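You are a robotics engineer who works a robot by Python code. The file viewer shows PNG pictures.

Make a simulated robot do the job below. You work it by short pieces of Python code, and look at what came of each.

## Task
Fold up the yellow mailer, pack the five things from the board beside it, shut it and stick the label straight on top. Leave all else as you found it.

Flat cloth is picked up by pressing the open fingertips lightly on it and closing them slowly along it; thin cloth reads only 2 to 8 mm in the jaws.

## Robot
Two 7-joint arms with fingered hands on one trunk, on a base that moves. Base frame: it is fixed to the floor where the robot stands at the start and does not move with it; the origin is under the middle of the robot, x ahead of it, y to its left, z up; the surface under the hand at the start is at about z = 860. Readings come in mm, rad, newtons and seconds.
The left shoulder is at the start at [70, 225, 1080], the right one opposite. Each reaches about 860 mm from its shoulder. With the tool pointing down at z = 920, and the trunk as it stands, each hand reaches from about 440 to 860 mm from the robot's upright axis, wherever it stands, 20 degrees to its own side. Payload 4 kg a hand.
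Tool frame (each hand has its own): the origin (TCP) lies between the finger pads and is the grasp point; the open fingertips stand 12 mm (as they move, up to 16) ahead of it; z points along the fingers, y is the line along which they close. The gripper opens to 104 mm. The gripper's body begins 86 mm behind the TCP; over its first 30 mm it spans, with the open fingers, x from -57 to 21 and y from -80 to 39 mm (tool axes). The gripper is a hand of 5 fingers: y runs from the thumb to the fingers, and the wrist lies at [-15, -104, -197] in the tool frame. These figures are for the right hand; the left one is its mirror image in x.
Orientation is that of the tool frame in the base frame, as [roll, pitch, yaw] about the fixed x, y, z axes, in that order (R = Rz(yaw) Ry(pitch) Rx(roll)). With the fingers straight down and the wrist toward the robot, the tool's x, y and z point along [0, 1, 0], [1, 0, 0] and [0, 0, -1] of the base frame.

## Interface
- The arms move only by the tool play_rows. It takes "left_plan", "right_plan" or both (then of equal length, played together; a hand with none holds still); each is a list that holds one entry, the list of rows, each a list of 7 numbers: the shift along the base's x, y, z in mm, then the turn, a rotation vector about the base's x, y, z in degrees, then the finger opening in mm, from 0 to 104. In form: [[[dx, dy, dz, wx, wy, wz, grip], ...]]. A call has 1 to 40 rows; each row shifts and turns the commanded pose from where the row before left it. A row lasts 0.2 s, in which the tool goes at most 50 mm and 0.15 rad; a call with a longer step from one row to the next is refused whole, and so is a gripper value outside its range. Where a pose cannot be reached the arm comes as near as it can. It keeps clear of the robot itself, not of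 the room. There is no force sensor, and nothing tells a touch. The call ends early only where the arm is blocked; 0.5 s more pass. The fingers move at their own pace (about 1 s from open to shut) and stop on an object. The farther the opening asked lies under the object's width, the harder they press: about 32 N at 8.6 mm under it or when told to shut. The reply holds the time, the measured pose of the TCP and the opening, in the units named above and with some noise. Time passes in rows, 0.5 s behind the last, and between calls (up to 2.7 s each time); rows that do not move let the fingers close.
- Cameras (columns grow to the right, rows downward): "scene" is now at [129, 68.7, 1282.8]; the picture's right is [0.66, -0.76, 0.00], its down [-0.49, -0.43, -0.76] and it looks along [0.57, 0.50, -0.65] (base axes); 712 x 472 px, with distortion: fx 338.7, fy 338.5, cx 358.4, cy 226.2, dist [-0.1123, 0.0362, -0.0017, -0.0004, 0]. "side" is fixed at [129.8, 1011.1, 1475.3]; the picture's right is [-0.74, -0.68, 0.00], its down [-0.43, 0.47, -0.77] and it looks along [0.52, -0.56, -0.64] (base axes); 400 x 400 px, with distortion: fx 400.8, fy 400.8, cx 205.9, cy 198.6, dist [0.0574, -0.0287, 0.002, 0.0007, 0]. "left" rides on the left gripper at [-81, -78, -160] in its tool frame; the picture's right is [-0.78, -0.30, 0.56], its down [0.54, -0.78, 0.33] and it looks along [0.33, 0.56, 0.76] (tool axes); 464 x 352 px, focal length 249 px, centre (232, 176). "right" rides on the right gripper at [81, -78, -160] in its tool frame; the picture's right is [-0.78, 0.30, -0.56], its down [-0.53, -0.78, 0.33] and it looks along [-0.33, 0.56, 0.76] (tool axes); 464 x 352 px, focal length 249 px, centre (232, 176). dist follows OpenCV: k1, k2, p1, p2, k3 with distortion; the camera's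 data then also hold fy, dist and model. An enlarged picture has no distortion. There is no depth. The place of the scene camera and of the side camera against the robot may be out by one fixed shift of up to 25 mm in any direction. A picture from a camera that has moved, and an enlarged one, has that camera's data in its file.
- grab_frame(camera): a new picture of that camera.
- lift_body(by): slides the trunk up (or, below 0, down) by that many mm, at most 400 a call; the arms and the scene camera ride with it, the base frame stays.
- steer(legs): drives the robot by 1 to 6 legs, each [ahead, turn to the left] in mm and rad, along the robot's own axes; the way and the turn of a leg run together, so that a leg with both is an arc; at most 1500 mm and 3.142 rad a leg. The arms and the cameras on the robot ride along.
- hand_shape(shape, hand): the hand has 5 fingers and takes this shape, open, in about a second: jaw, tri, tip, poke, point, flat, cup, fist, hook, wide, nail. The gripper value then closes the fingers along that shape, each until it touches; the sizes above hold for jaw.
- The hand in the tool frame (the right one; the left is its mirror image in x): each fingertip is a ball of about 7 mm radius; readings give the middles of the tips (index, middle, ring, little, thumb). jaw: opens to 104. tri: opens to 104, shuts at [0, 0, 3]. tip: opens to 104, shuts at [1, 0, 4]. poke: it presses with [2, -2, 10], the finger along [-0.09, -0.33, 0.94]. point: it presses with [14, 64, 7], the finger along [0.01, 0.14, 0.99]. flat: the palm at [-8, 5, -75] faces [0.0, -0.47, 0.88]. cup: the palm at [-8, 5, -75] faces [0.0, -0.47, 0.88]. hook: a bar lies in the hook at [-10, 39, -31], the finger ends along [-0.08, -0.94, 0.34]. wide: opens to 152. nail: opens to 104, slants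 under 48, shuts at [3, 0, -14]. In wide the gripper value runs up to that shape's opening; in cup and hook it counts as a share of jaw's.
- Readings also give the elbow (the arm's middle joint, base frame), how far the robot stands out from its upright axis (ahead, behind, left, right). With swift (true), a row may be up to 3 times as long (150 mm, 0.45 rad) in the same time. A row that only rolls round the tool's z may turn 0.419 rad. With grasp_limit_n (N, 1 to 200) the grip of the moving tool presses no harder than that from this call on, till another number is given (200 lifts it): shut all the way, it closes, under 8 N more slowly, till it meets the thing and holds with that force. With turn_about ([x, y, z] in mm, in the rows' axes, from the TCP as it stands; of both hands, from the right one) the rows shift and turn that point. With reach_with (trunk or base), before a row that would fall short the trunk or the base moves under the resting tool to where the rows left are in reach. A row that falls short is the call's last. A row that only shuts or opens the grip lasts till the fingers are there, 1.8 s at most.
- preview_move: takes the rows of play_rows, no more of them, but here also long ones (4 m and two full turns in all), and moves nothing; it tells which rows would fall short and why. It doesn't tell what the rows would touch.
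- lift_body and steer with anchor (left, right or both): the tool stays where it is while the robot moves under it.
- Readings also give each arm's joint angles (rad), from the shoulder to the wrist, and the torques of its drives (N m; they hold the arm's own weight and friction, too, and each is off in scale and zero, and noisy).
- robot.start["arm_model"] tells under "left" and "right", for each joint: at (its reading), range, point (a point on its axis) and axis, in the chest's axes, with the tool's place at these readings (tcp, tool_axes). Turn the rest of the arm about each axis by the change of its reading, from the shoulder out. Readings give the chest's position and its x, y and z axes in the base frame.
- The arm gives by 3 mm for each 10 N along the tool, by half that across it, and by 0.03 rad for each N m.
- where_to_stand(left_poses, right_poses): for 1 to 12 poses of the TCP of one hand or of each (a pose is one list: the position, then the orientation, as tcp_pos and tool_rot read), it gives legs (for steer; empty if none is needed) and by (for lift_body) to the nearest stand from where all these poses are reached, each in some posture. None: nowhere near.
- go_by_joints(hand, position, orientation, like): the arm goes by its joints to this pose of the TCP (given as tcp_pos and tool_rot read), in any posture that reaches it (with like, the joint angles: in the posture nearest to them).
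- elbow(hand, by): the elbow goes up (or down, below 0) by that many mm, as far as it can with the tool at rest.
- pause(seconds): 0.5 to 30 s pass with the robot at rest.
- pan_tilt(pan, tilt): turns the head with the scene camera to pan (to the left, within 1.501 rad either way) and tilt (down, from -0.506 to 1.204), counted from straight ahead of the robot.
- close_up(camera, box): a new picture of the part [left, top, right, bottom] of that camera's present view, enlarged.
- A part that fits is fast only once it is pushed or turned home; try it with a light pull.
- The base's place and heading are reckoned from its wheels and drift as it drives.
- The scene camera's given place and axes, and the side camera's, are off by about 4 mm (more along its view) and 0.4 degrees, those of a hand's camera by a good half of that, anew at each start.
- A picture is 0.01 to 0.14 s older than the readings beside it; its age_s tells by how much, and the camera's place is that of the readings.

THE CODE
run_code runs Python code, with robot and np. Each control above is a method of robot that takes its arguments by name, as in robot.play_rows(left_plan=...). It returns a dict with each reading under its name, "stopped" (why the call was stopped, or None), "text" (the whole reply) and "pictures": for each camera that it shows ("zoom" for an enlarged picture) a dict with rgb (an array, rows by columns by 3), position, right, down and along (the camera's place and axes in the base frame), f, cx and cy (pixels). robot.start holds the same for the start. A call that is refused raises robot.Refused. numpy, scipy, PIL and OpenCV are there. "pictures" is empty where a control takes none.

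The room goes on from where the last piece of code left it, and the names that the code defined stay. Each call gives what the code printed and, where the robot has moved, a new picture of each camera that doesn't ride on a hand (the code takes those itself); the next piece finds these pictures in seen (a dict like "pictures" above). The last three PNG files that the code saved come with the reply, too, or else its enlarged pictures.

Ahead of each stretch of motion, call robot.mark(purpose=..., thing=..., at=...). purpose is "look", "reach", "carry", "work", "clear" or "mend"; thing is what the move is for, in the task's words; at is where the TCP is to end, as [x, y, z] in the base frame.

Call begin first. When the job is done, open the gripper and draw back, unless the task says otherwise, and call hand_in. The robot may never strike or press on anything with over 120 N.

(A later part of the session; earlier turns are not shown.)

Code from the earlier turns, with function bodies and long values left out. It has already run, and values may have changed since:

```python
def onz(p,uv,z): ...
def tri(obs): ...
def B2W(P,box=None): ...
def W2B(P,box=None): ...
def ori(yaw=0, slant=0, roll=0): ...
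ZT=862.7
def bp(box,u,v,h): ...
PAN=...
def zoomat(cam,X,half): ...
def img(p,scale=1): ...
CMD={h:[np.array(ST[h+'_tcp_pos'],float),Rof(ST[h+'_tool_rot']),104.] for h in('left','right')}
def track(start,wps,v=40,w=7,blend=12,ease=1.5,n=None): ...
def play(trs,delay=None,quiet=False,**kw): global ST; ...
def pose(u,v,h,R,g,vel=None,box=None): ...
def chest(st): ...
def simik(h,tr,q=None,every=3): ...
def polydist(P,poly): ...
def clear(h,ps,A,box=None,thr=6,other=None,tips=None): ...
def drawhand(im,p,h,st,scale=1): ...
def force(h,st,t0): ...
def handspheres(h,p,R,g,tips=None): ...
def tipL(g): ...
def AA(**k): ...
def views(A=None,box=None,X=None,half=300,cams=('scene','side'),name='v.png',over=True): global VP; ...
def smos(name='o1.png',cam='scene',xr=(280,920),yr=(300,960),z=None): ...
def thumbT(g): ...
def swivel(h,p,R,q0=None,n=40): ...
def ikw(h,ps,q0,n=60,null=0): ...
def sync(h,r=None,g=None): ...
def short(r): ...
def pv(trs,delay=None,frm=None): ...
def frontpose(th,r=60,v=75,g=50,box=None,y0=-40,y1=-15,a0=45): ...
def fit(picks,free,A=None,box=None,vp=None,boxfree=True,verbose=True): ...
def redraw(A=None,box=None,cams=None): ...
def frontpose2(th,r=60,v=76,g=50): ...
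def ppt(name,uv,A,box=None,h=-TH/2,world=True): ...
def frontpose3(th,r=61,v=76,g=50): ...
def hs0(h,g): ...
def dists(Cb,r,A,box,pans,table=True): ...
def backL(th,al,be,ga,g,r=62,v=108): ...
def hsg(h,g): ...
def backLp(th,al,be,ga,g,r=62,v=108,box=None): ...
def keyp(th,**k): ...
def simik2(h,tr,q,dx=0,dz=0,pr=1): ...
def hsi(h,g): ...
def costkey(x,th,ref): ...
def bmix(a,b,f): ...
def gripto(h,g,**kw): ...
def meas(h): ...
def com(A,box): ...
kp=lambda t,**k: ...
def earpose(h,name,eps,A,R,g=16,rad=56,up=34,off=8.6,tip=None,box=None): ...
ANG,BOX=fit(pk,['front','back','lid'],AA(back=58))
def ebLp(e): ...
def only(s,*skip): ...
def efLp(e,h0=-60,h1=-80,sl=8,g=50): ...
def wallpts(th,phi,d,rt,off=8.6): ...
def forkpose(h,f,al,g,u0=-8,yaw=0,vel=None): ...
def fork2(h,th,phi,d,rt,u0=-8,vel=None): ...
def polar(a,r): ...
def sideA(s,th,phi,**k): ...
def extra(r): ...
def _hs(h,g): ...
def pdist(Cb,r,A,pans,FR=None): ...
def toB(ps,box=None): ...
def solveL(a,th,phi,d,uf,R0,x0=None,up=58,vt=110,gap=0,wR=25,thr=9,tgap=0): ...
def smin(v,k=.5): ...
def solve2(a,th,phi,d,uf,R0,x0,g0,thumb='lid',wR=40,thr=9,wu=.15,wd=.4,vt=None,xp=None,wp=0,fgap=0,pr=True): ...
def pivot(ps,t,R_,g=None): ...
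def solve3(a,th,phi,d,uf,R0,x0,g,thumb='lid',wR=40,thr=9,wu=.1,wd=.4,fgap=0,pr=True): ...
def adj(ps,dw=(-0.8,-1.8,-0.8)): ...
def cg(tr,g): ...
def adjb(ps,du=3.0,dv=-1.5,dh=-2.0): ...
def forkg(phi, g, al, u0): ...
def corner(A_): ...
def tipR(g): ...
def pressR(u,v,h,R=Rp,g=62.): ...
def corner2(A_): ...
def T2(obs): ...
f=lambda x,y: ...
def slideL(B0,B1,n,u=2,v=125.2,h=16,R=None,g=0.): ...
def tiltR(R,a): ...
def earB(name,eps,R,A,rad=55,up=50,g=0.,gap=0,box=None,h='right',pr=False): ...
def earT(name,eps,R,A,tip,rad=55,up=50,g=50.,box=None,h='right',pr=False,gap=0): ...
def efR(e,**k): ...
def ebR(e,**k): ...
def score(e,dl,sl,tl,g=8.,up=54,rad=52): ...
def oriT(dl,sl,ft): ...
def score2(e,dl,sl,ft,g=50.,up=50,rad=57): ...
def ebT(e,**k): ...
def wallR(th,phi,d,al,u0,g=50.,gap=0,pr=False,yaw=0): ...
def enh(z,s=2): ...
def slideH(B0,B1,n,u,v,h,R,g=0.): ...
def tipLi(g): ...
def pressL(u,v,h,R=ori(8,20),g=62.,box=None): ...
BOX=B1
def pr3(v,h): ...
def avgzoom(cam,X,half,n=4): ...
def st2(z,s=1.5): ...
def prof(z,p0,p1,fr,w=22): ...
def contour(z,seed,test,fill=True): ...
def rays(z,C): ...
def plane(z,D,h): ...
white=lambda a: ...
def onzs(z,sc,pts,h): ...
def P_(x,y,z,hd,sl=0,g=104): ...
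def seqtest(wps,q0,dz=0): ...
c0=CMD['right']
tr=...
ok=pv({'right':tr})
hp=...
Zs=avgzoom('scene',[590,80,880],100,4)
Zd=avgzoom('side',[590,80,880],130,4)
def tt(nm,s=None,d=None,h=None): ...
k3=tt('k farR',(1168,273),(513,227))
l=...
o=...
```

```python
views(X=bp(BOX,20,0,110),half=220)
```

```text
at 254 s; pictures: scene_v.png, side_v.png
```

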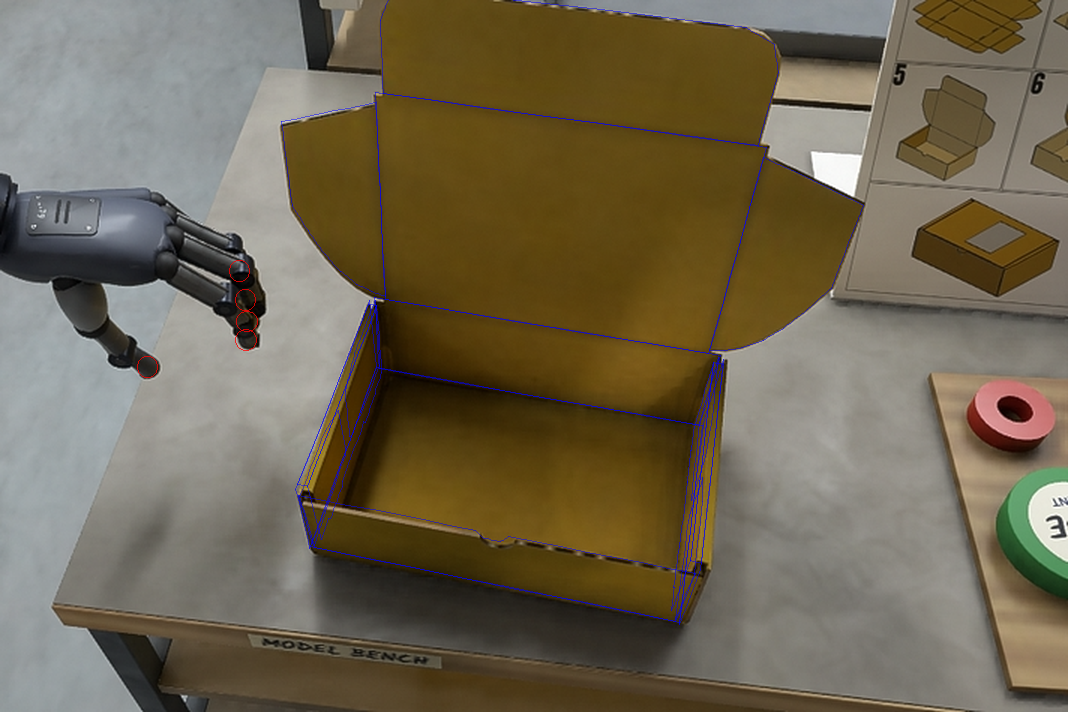

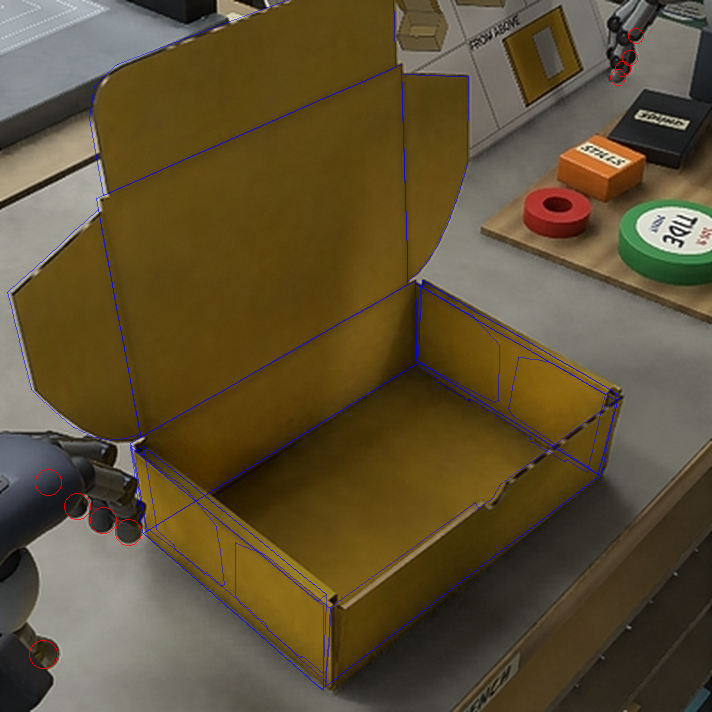

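```python
BOX['c']=B2W([0,-1.2,0])[:2]
robot.mark(purpose='reach',thing='black SOUND box on the board',at=[622,-3,882])
g=P_(623.5,-3.5,884,14,0,86)
tr=track(CMD['right'],[(g[0]+[0,0,25],g[1],86),g],v=18,blend=6)+[(g[0],g[1],60.)]
r=play({'right':tr})
hp=robot.grab_frame(camera='right')['pictures']['right']; img(hp,2).save('h.png')
```

```text
t 256.4 stopped: None base [-39.2, 498.3, 0.075] chest z 1297.7
left [519.0, 764.2, 958.3] [2.789, -0.001, 0.266] grip 61.3 jaw 
   q [1.007, 0.84, -1.215, 1.168, 2.29, -1.045, -1.489] tau [16.1, 4.8, 9.19, 1.51, 1.06, 0.14, 0.02] elbow [188.1, 974.7, 1179.5]
right [621.0, -2.8, 882.7] [-3.138, 0.0, 1.812] grip 60.0 jaw 
   q [1.283, 0.899, -2.0, 0.637, -0.518, 0.552, 2.19] tau [17.5, 3.91, 2.94, -2.46, 0.21, -0.45, 0.03] elbow [266.8, 52.8, 1228.7]
left off [ 0.34 -0.26  0.6 ] [-0.18 -0.11 -0.25] tips 
right off [-2.5  0.7 -1.3] [-0.05  0.2  -0.18] tips [[6.1, 39.8, 5.0], [-11.4, 39.6, 3.8], [-27.7, 39.7, -0.6], [-43.0, 36.8, -12.1], [2.0, -38.7, 3.7]]
at 256 s; pictures: scene, side, h.png
```

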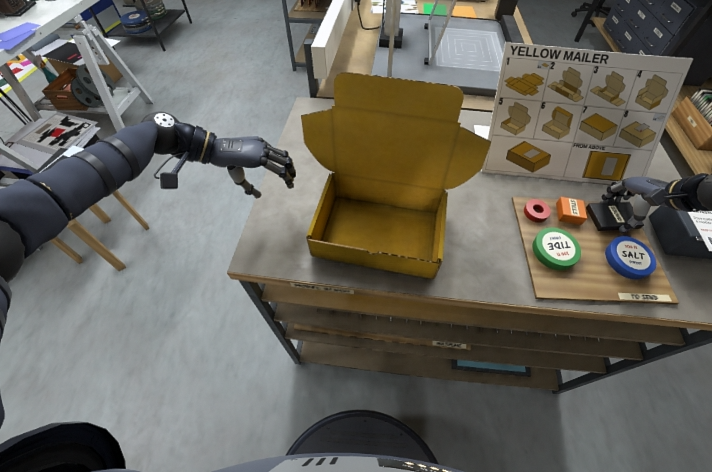

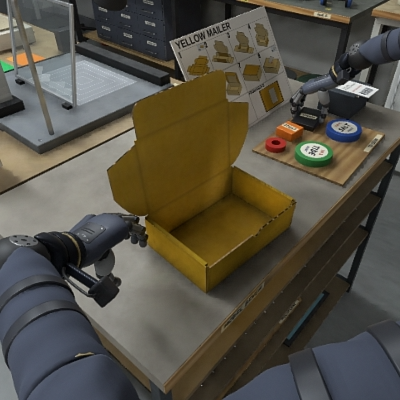

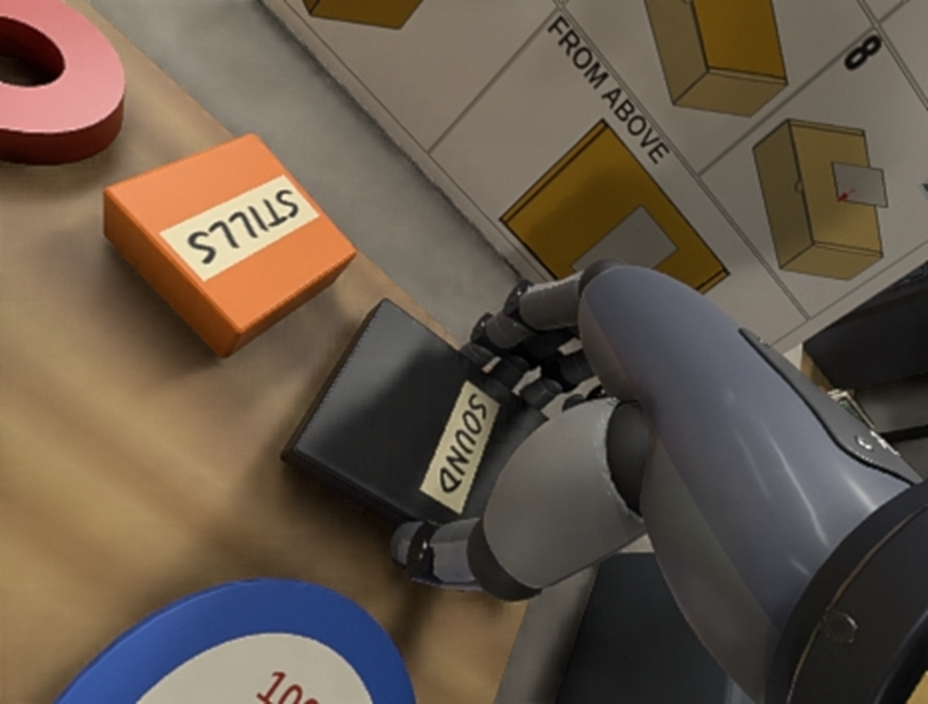

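```python
def itemclear(ps,pts,A=None):
    C=ps[0]+np.array(pts,float)@ps[1].T; Cb=W2B(C)-[0,0,ZT]; d=pdist(Cb,np.zeros(len(C)),A or ANG,[k for k in PAN if k!='floor']); k=min(d,key=lambda k:d[k].min()); return k,round(float(d[k].min()),1)
KP=[(x,y,z) for x in np.linspace(-55,55,7) for y in (-35,0,35) for z in (-3,14)]
c0=CMD['right']
tr=[(c0[0],c0[1],53.)]+cg(track(c0,[(c0[0]+[-3,2,50],c0[1],60,22),(np.array([535,270,978.]),ori(60),60,44),pose(0,-56,112,ori(90),60,40),pose(0,-56,22,ori(90),60,24)],v=42,blend=14),53)
for i,ps in enumerate(tr): print(i,ps[0].round(),itemclear(ps,KP),clear('right',(ps[0],ps[1],66),ANG,thr=9))
ok=pv({'right':tr})
```

```text
0 [624.  -4. 884.] ('flR', 318.8) 
1 [623.  -3. 891.] ('flR', 315.9) 
2 [622.  -2. 910.] ('flR', 308.4) 
3 [619.   3. 929.] ('flR', 297.7) 
4 [609.  35. 940.] ('flR', 260.4) 
5 [596.  75. 946.] ('flR', 216.8) 
6 [584. 115. 953.] ('flR', 175.7) 
7 [571. 155. 959.] ('flR', 138.3) 
8 [558. 196. 966.] ('flR', 107.6) 
9 [546. 236. 972.] ('flR', 86.4) 
10 [535. 276. 977.] ('flR', 60.6) 
11 [528. 314. 977.] ('flR', 29.6) flR/little:4.1 flR/littletip:4.6 flR/ring:7.4
12 [522. 352. 977.] ('flR', -0.6) flR/little:2.4 flR/littletip:2.8 flR/palm:8.8
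13 [516. 391. 976.] ('flR', 8.6) 
14 [510. 429. 976.] ('lid', 19.7) 
15 [504. 467. 974.] ('inR', 26.7) 
16 [502. 482. 959.] ('spR', 30.0) 
17 [501. 483. 937.] ('inR', 29.6) 
18 [501. 483. 914.] ('inR', 29.6) inR/thumb:8.6
19 [501. 483. 892.] ('front', 29.0) inR/thumb:8.6
20 [501. 483. 885.] ('front', 28.5) inR/thumb:8.6
21 rows; every row is in reach right
at 256 s; pictures: scene, side
```

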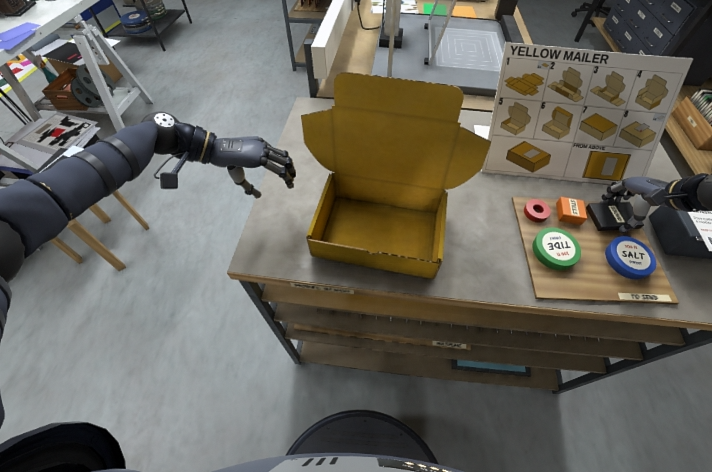

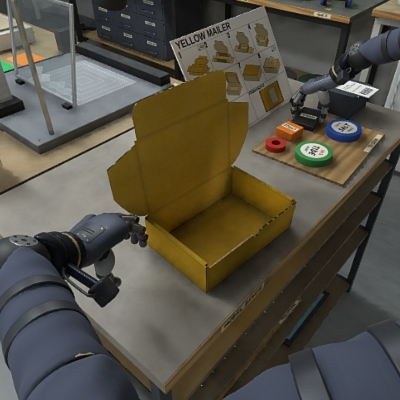

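```python
tr=[(c0[0],c0[1],53.)]+cg(track(c0,[(c0[0]+[-3,2,50],c0[1],60,22),(np.array([488,305,978.]),ori(68),60,44),pose(0,-56,112,ori(90),60,40),pose(0,-56,22,ori(90),60,24)],v=42,blend=14),53)
def audit(tr,pts,gw=None,thr=9,h='right'):
    m=(None,999)
    for i,ps in enumerate(tr):
        s=clear(h,(ps[0],ps[1],gw or ps[2]),ANG,thr=thr)
        s=' '.join(x for x in s.split(' ') if x and not x.startswith(('TABLE','floor')))
        if s: print(i,ps[0].round(),s)
        if pts is not None:
            k=itemclear(ps,pts)
            if k[1]<m[1]: m=k+(i,)
    print('item min',m)
    return m[1]
if audit(tr,KP,66)>15 and pv({'right':tr}):
    robot.mark(purpose='carry',thing='black SOUND box into the mailer',at=list(bp(BOX,0,-56,14)))
    r=play({'right':tr})
    hp=robot.grab_frame(camera='right')['pictures']['right']; img(hp,2).save('h.png')
    views(X=bp(BOX,0,-20,40),half=140)
```

```text
18 [501. 483. 914.] inR/thumb:8.6
19 [501. 483. 893.] inR/thumb:8.6
20 [501. 483. 885.] inR/thumb:8.6
item min ('inR', 25.4, 14)
21 rows; every row is in reach right 
t 261.0 stopped: None base [-39.2, 498.3, 0.075] chest z 1300.3
left [519.0, 764.3, 958.2] [2.789, -0.001, 0.266] grip 61.3 jaw 
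   q [1.004, 0.836, -1.215, 1.162, 2.29, -1.045, -1.494] tau [15.94, 4.42, 9.21, 1.64, 1.06, 0.08, 0.03] elbow [192.1, 975.7, 1177.9]
right [499.8, 485.0, 883.7] [3.139, -0.005, 3.065] grip 59.0 jaw 
   q [1.407, 0.475, -2.021, 1.351, -0.988, 0.527, 2.178] tau [19.7, 0.03, 6.01, 0.72, 0.31, -0.49, 0.0] elbow [346.7, 166.1, 1242.7]
left off [ 0.34 -0.16  0.5 ] [-0.18 -0.11 -0.25] tips 
right off [-1.67  2.26 -1.  ] [0.17 0.27 0.12] tips [[4.9, 39.1, 4.5], [-10.9, 39.2, 4.7], [-27.2, 39.2, 0.5], [-42.2, 33.2, -11.7], [0.3, -40.2, 2.9]]
at 261 s; pictures: scene, side, h.png, scene_v.png, side_v.png
```

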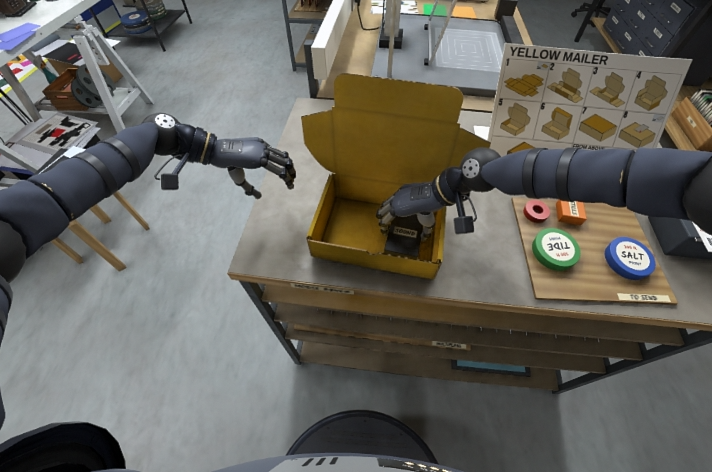

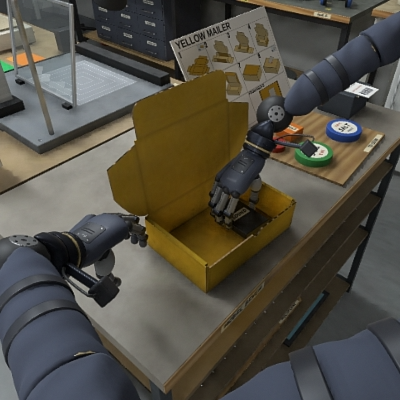

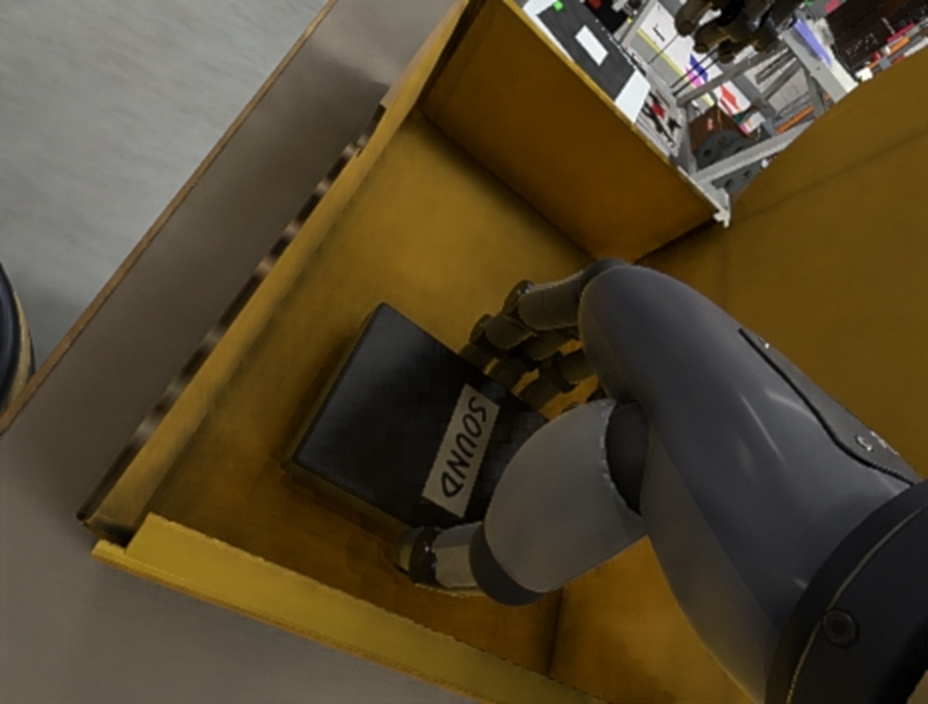

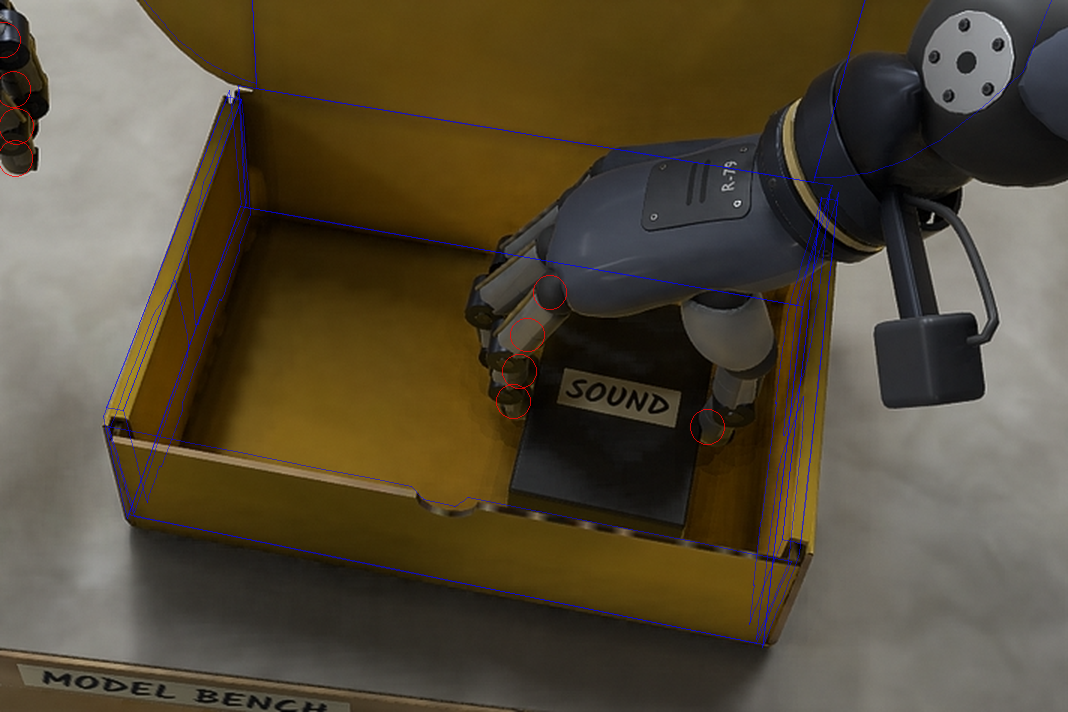

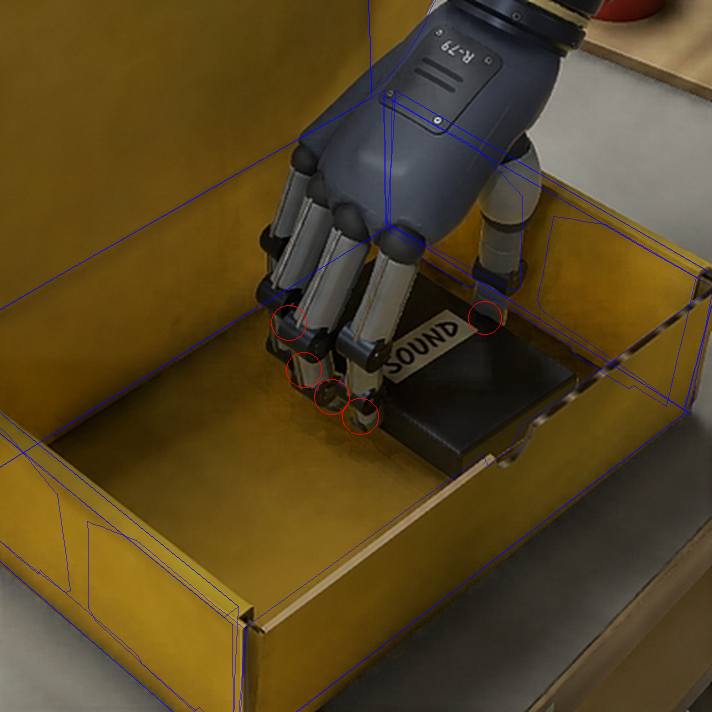

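```python
e=pose(2,-57,15,ori(90),53)
r=play({'right':cg(track(CMD['right'],[e],v=6,ease=1),53)+[(e[0],e[1],77.)]},quiet=True)
robot.mark(purpose='reach',thing='green TIDE can on the board',at=[509,157,883])
tr=track(CMD['right'],[pose(2,-57,104,ori(90),77,30),(np.array([492,330,968.]),ori(76),92,44),P_(509.5,156.5,922,65,0,104)+(38,)],v=42,blend=13)
audit(tr,None,thr=6)
if pv({'right':tr}):
    r=play({'right':tr})
    hp=robot.grab_frame(camera='right')['pictures']['right']; img(hp,2.5).save('h.png')
```

```text
left off [ 0.24 -0.16  0.6 ] [-0.18 -0.11 -0.25] tips 
right off [-2.49  0.42 -1.7 ] [0.23 0.33 0.23] tips [[5.7, 46.1, 4.3], [-12.0, 46.2, 3.4], [-28.0, 46.3, 0.3], [-42.0, 45.6, -12.7], [0.4, -47.4, 2.7]]
0 [503. 482. 887.] inR/thumb:5.7
1 [503. 482. 914.] inR/thumb:5.7
item min (None, 999)
13 rows; every row is in reach right 
t 265.7 stopped: None base [-39.2, 498.3, 0.075] chest z 1300.3
left [519.0, 764.3, 958.2] [2.789, -0.001, 0.266] grip 61.3 jaw 
   q [1.004, 0.836, -1.215, 1.162, 2.29, -1.045, -1.494] tau [15.82, 4.95, 8.9, 1.62, 1.06, 0.1, 0.05] elbow [192.2, 974.5, 1180.5]
right [507.0, 156.4, 920.7] [3.137, -0.003, 2.705] grip 97.9 jaw 
   q [1.417, 1.145, -1.943, 1.354, -0.777, 0.744, 1.806] tau [14.73, 1.62, 5.53, 0.36, 0.39, -0.23, 0.04] elbow [210.3, 1.0, 1269.4]
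left off [ 0.34 -0.16  0.5 ] [-0.18 -0.11 -0.25] tips 
right off [-2.5 -0.1 -1.3] [ 0.31  0.04 -0.02] tips [[6.8, 55.1, 4.4], [-11.0, 58.9, 3.8], [-28.3, 60.1, -0.2], [-43.4, 55.9, -17.9], [0.6, -58.5, 2.3]]
at 266 s; pictures: scene, side, h.png
```

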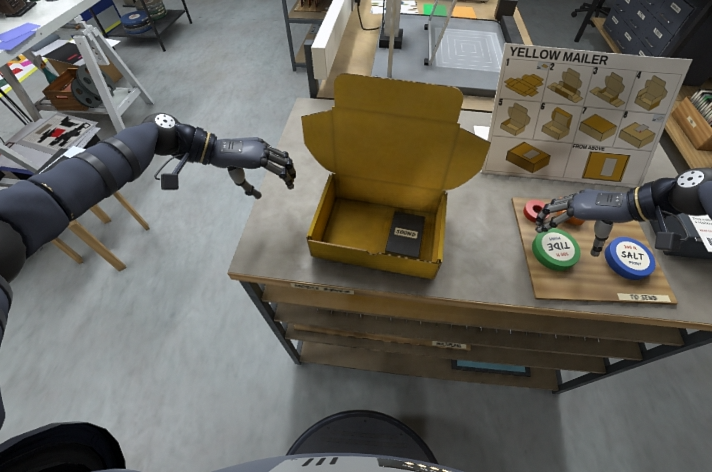

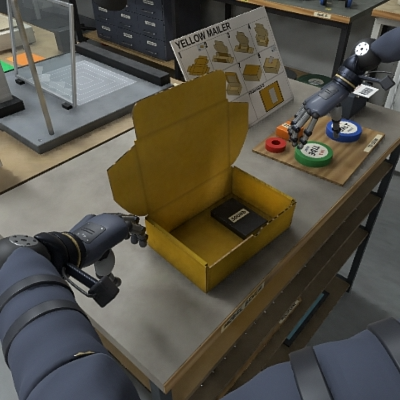

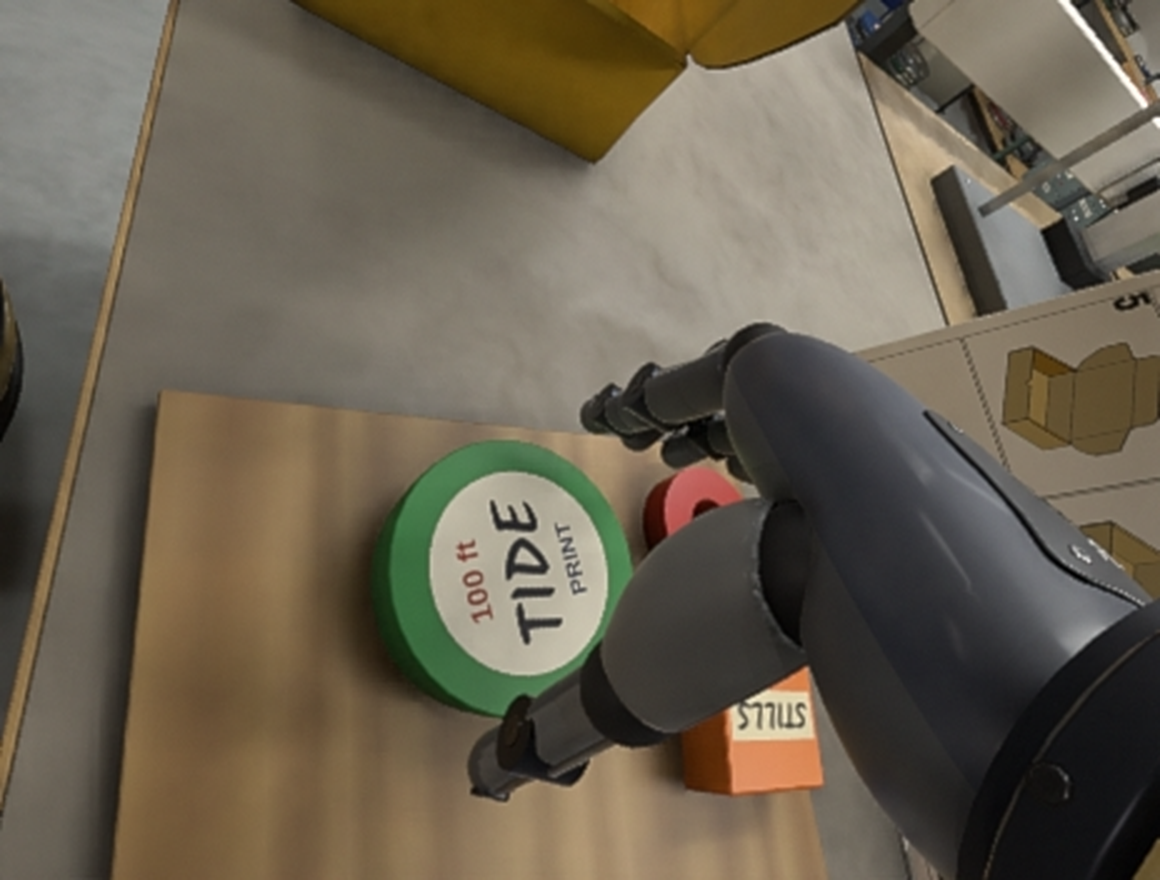

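```python
def circfit(p,pxs,z,sc=2.5):
    P=np.array([onz(p,np.array(q)/sc,z)[:2] for q in pxs]); A_=np.c_[2*P,np.ones(len(P))]; s=np.linalg.lstsq(A_,(P**2).sum(1),rcond=None)[0]; R=np.sqrt(s[2]+s[:2]@s[:2]); return s[:2].round(1),round(R,1),(np.linalg.norm(P-s[:2],axis=1)-R).round(1)
print(circfit(hp,[(517,471),(430,572),(608,580),(523,675),(455,500),(580,505),(455,645)],890))
print(circfit(hp,[(510,440),(628,560),(590,475),(450,460),(610,650)],890))
print(hp['position'])
z=zoomat('right',[510,156,890],70); img(z,2).save('h.png'); hz=z
```

```text
(array([509.8, 159.4]), np.float64(35.4), array([ 0.4, -0.2, -0.1, -0.5, -0.6,  0.1,  0.9]))
(array([511.5, 163. ]), np.float64(44.6), array([-0.2, -0.5,  0.5, -0. ,  0.2]))
[ 401.7  120.3 1080.8]
at 268 s; pictures: h.png
```

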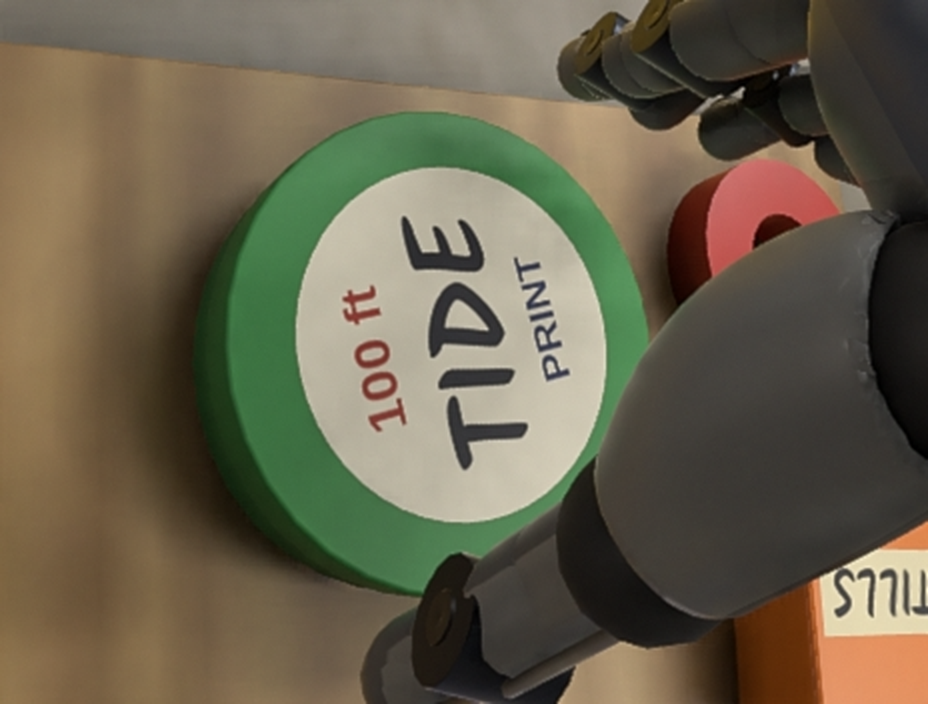

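```python
g=P_(511.2,159.8,884.3,65,0,104)
tr=track(CMD['right'],[(g[0]+[0,0,24],g[1],104),g],v=13,blend=5)
r=play({'right':tr},quiet=True)
if abs(r['right_tcp_pos'][2]-883)<2.5:
    r=gripto('right',82); print(r['right_grip_width'])
hp=robot.grab_frame(camera='right')['pictures']['right']; img(hp,2).save('h.png')
```

```text
left off [ 0.14 -0.06  0.6 ] [-0.18 -0.11 -0.25] tips 
right off [-1.5  2.2  1.1] [0.31 0.04 0.1 ] tips [[5.7, 56.7, 3.8], [-11.0, 58.9, 3.8], [-28.3, 60.1, -0.2], [-42.9, 57.0, -19.0], [0.4, -59.9, 1.8]]
left off [ 0.44 -0.26  0.5 ] [-0.18 -0.11 -0.25] tips 
right off [-1.2  2.   1.4] [ 0.26 -0.06  0.1 ] tips [[6.4, 54.5, 3.7], [-10.5, 53.7, 4.3], [-28.0, 47.7, 0.1], [-42.9, 48.4, -15.0], [1.0, -49.5, 4.6]]
92.3
at 273 s; pictures: scene, side, h.png
```

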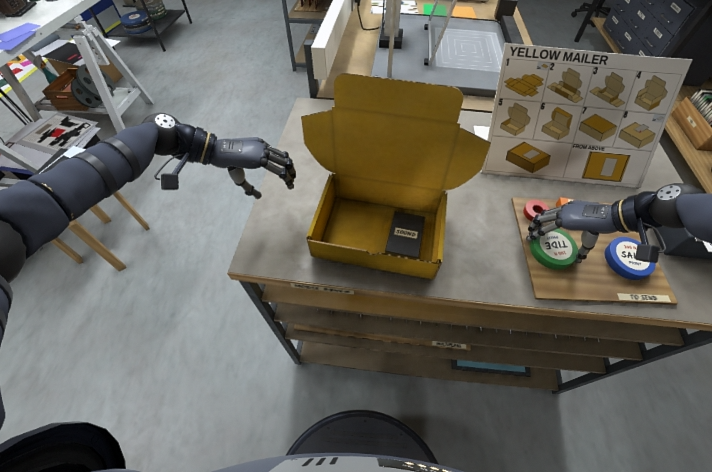

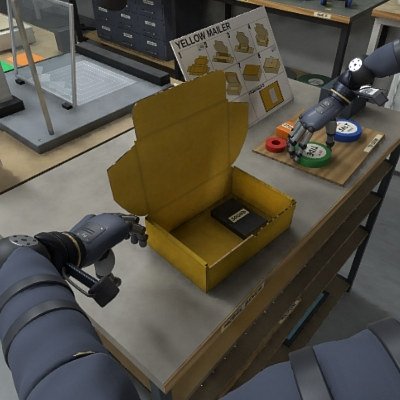

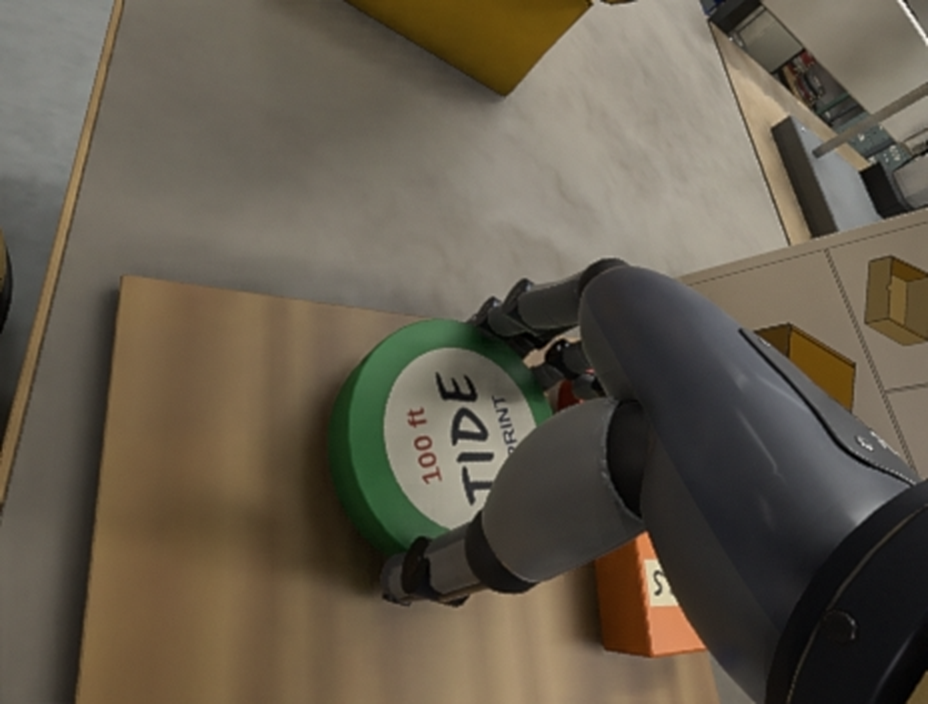

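```python
CP=[(48*np.cos(t),2.5+48*np.sin(t),z) for t in np.linspace(0,2*np.pi,16) for z in (-4,17)]
c0=CMD['right']
tr=cg(track(c0,[(c0[0]+[-2,3,52],c0[1],82,22),(np.array([488,330,978.]),ori(60),82,44),pose(1,45,112,ori(63),82,42),pose(1,45,23,ori(63),82,24)],v=42,blend=14),82)
if audit(tr,CP,94)>15 and pv({'right':tr}):
    robot.mark(purpose='carry',thing='green TIDE can into the mailer',at=list(bp(BOX,1,45,17)))
    r=play({'right':tr})
    hp=robot.grab_frame(camera='right')['pictures']['right']; img(hp,2).save('h.png')
    views(X=bp(BOX,0,0,40),half=140)
```

```text
item min ('spR', 22.8, 9)
18 rows; every row is in reach right 
t 278.8 stopped: None base [-39.2, 498.3, 0.075] chest z 1299.9
left [519.1, 764.4, 958.1] [2.789, -0.001, 0.266] grip 61.3 jaw 
   q [1.005, 0.838, -1.215, 1.164, 2.29, -1.045, -1.494] tau [16.03, 4.38, 9.16, 1.49, 1.09, 0.11, 0.04] elbow [191.4, 978.4, 1180.1]
right [509.4, 584.5, 884.4] [3.138, 0.0, 2.595] grip 91.2 jaw 
   q [0.63, 0.117, -0.777, 1.367, -2.487, 1.122, 2.904] tau [17.14, -2.8, 3.42, 7.3, 0.1, -1.14, 0.05] elbow [244.7, 272.7, 1039.9]
left off [ 0.44 -0.06  0.4 ] [-0.18 -0.11 -0.25] tips 
right off [-1.01  1.15 -1.3 ] [ 0.18 -0.11  0.19] tips [[6.2, 53.2, 4.7], [-11.4, 52.7, 3.9], [-28.0, 47.7, 0.1], [-42.9, 48.4, -15.0], [-1.0, -49.6, 4.3]]
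at 279 s; pictures: scene, side, h.png, scene_v.png, side_v.png
```

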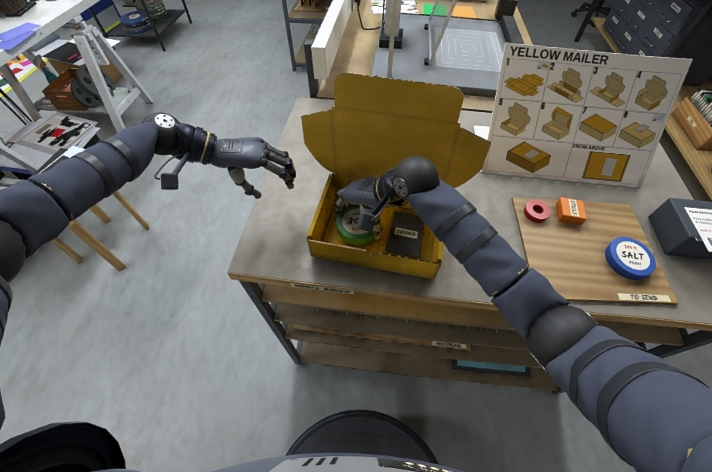

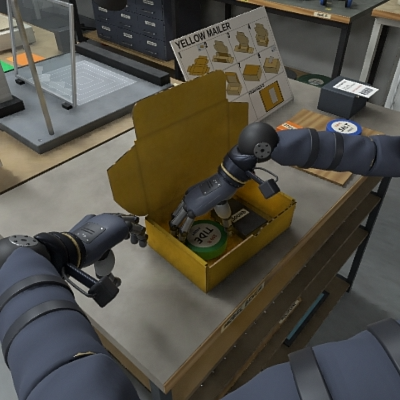

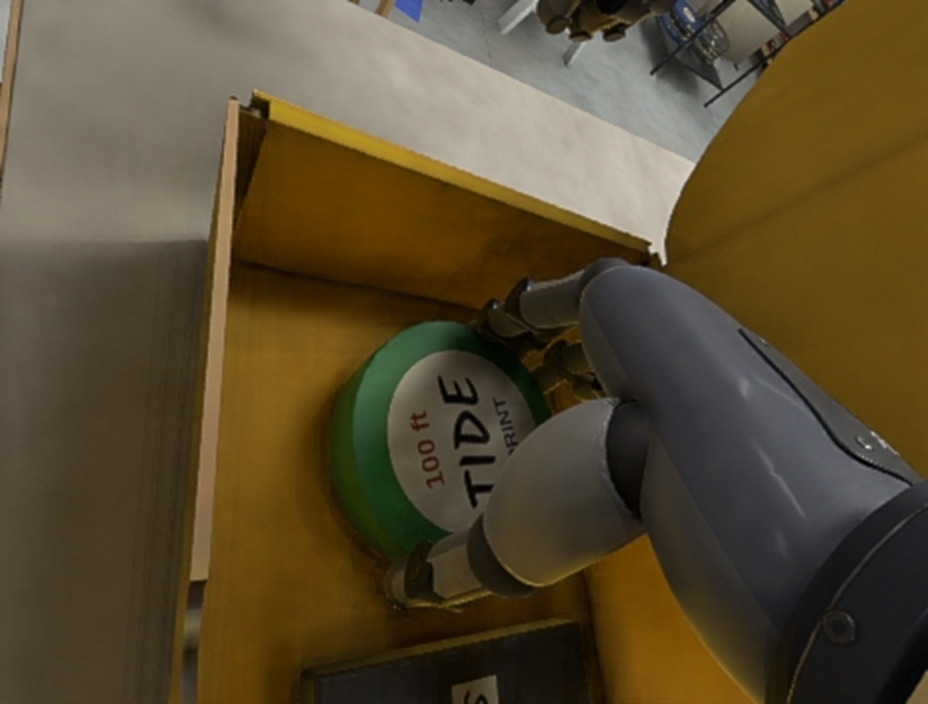

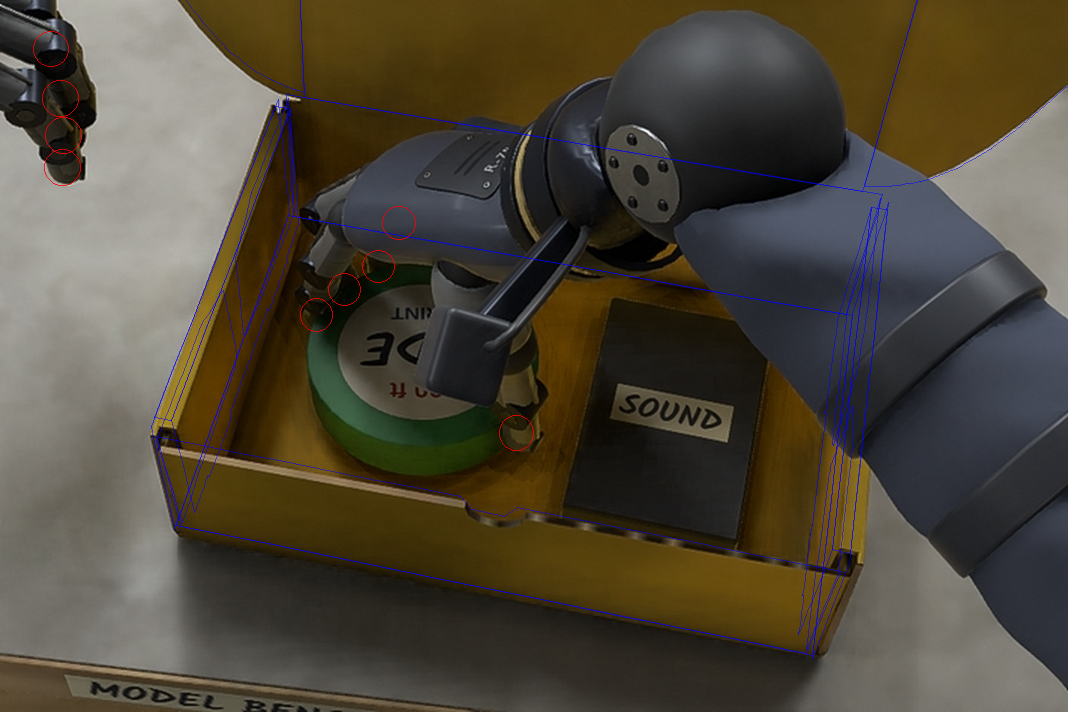

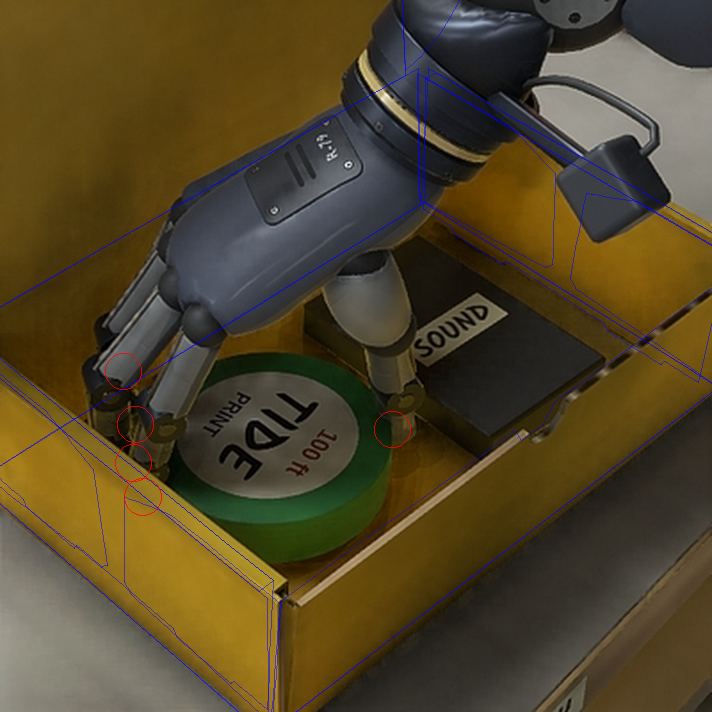

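```python
e=pose(1,45,17.5,ori(63),82)
tr0=cg(track(CMD['right'],[e],v=6,ease=1),82)+[(e[0],e[1],104.)]
r=play({'right':tr0},quiet=True)
robot.mark(purpose='reach',thing='blue SALT can on the board',at=[509,-6,884])
tr=track(CMD['right'],[pose(1,45,104,ori(65),104,28),(np.array([490,340,970.]),ori(72),104,45),P_(511,-4.5,922,55,0,104)+(42,)],v=42,blend=13)
audit(tr,None,thr=8)
if pv({'right':tr}):
    r=play({'right':tr})
    hp=robot.grab_frame(camera='right')['pictures']['right']; hz=zoomat('right',[509,-7,890],70); img(hz,2).save('h.png')
```

```text
left off [ 0.24 -0.06  0.5 ] [-0.18 -0.11 -0.25] tips 
right off [-2.61  0.95  0.1 ] [ 0.12 -0.21  0.19] tips [[6.7, 59.5, 1.6], [-10.7, 59.0, 3.8], [-28.2, 59.2, 0.2], [-43.3, 56.4, -17.8], [0.0, -58.9, 1.5]]
item min (None, 999)
19 rows; every row is in reach right 
t 285.2 stopped: None base [-39.2, 498.3, 0.075] chest z 1300.3
left [518.9, 764.3, 958.2] [2.789, -0.001, 0.266] grip 61.3 jaw 
   q [1.004, 0.836, -1.215, 1.164, 2.29, -1.045, -1.494] tau [16.26, 4.53, 9.1, 1.73, 1.06, 0.09, 0.03] elbow [191.4, 978.4, 1180.1]
right [508.9, -2.3, 922.5] [-3.14, -0.004, 2.529] grip 96.5 jaw 
   q [0.539, 0.946, -0.206, 0.899, -1.604, 1.391, 1.765] tau [12.33, 13.48, 3.88, 4.35, 0.61, -0.3, 0.05] elbow [175.6, 21.3, 1142.5]
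left off [ 0.24 -0.16  0.5 ] [-0.18 -0.11 -0.25] tips 
right off [-2.1  2.2  0.5] [ 0.06  0.24 -0.1 ] tips [[6.7, 59.5, 1.6], [-10.7, 59.0, 3.8], [-28.2, 59.2, 0.2], [-43.3, 57.0, -19.5], [0.6, -60.3, 1.7]]
at 286 s; pictures: scene, side, h.png
```

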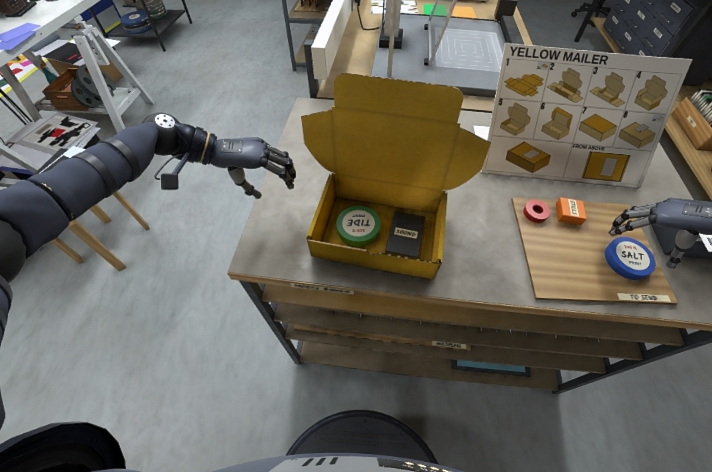

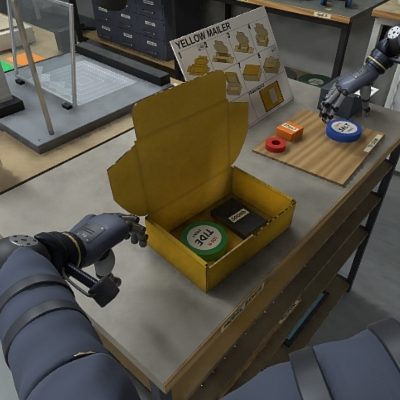

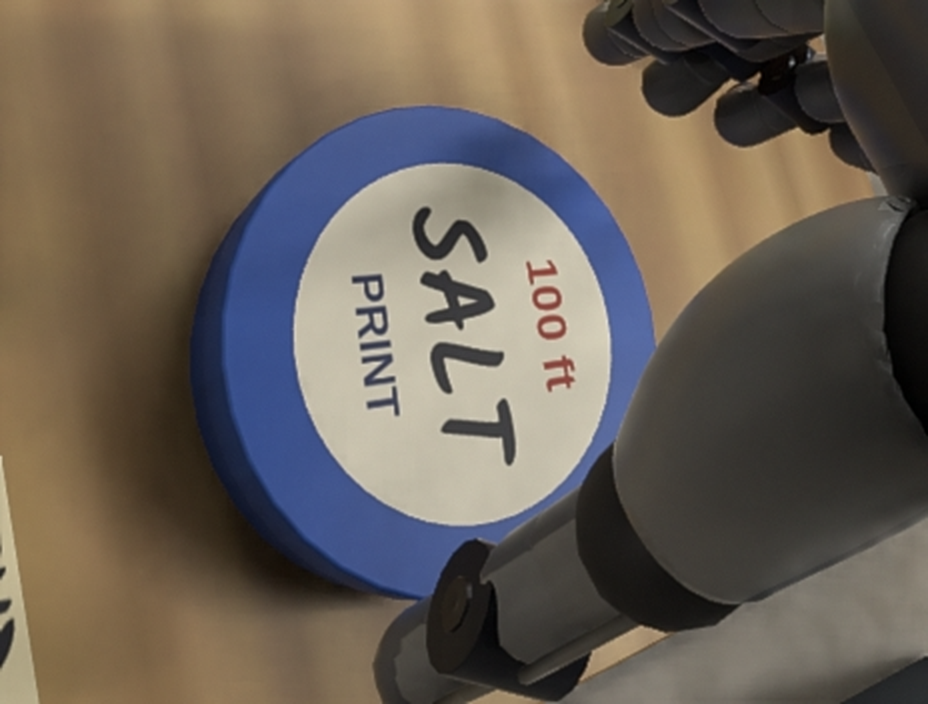

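```python
cb,rb,res=circfit(hz,[(444,163),(294,335),(611,355),(462,525),(335,215),(560,212),(345,470),(575,470)],890,2); print(cb,rb,res)
cb=(cb+np.array([509.2,-6.9]))/2
R_=ori(55); des=np.r_[cb,884.0]+R_@np.array([1.0,0.3,0]); off=np.array([-2.1,2.2,0.5])
print(des)
if np.linalg.norm(des[:2]-[509,-6])<4:
    g=(des-off,R_,104)
    tr=track(CMD['right'],[(g[0]+[0,0,24],g[1],104),g],v=14,blend=5)
    r=play({'right':tr},quiet=True)
    if abs(r['right_tcp_pos'][2]-884)<2.5:
        r=gripto('right',82); print(r['right_grip_width'],r['right_tcp_pos'])
    hp=robot.grab_frame(camera='right')['pictures']['right']; img(hp,2).save('h.png')
    z=zoomat('scene',bp(BOX,0,0,20),110); img(z,1.5).save('zs.png')
```

```text
[509.7  -3.2] 35.8 [-0.3  0.1 -0.5 -0.  -0.1  0.7  0.2  0.1]
[508.8   -4.23 884.  ]
left off [ 0.34 -0.26  0.5 ] [-0.18 -0.11 -0.25] tips 
right off [-3.1   1.03 -1.3 ] [-0.06  0.18 -0.27] tips [[6.7, 59.5, 1.6], [-10.7, 59.0, 3.8], [-28.2, 59.2, 0.2], [-43.3, 57.0, -19.5], [0.6, -60.3, 1.7]]
left off [ 0.34 -0.26  0.5 ] [-0.18 -0.11 -0.25] tips 
right off [-3.2   1.03 -0.9 ] [ 0.01  0.07 -0.1 ] tips [[6.6, 56.1, 3.4], [-10.8, 53.5, 4.2], [-28.4, 49.4, -0.4], [-41.7, 47.2, -14.6], [-0.3, -49.4, 4.2]]
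92.7 [507.7, -5.4, 882.6]
at 290 s; pictures: scene, side, h.png, zs.png
```

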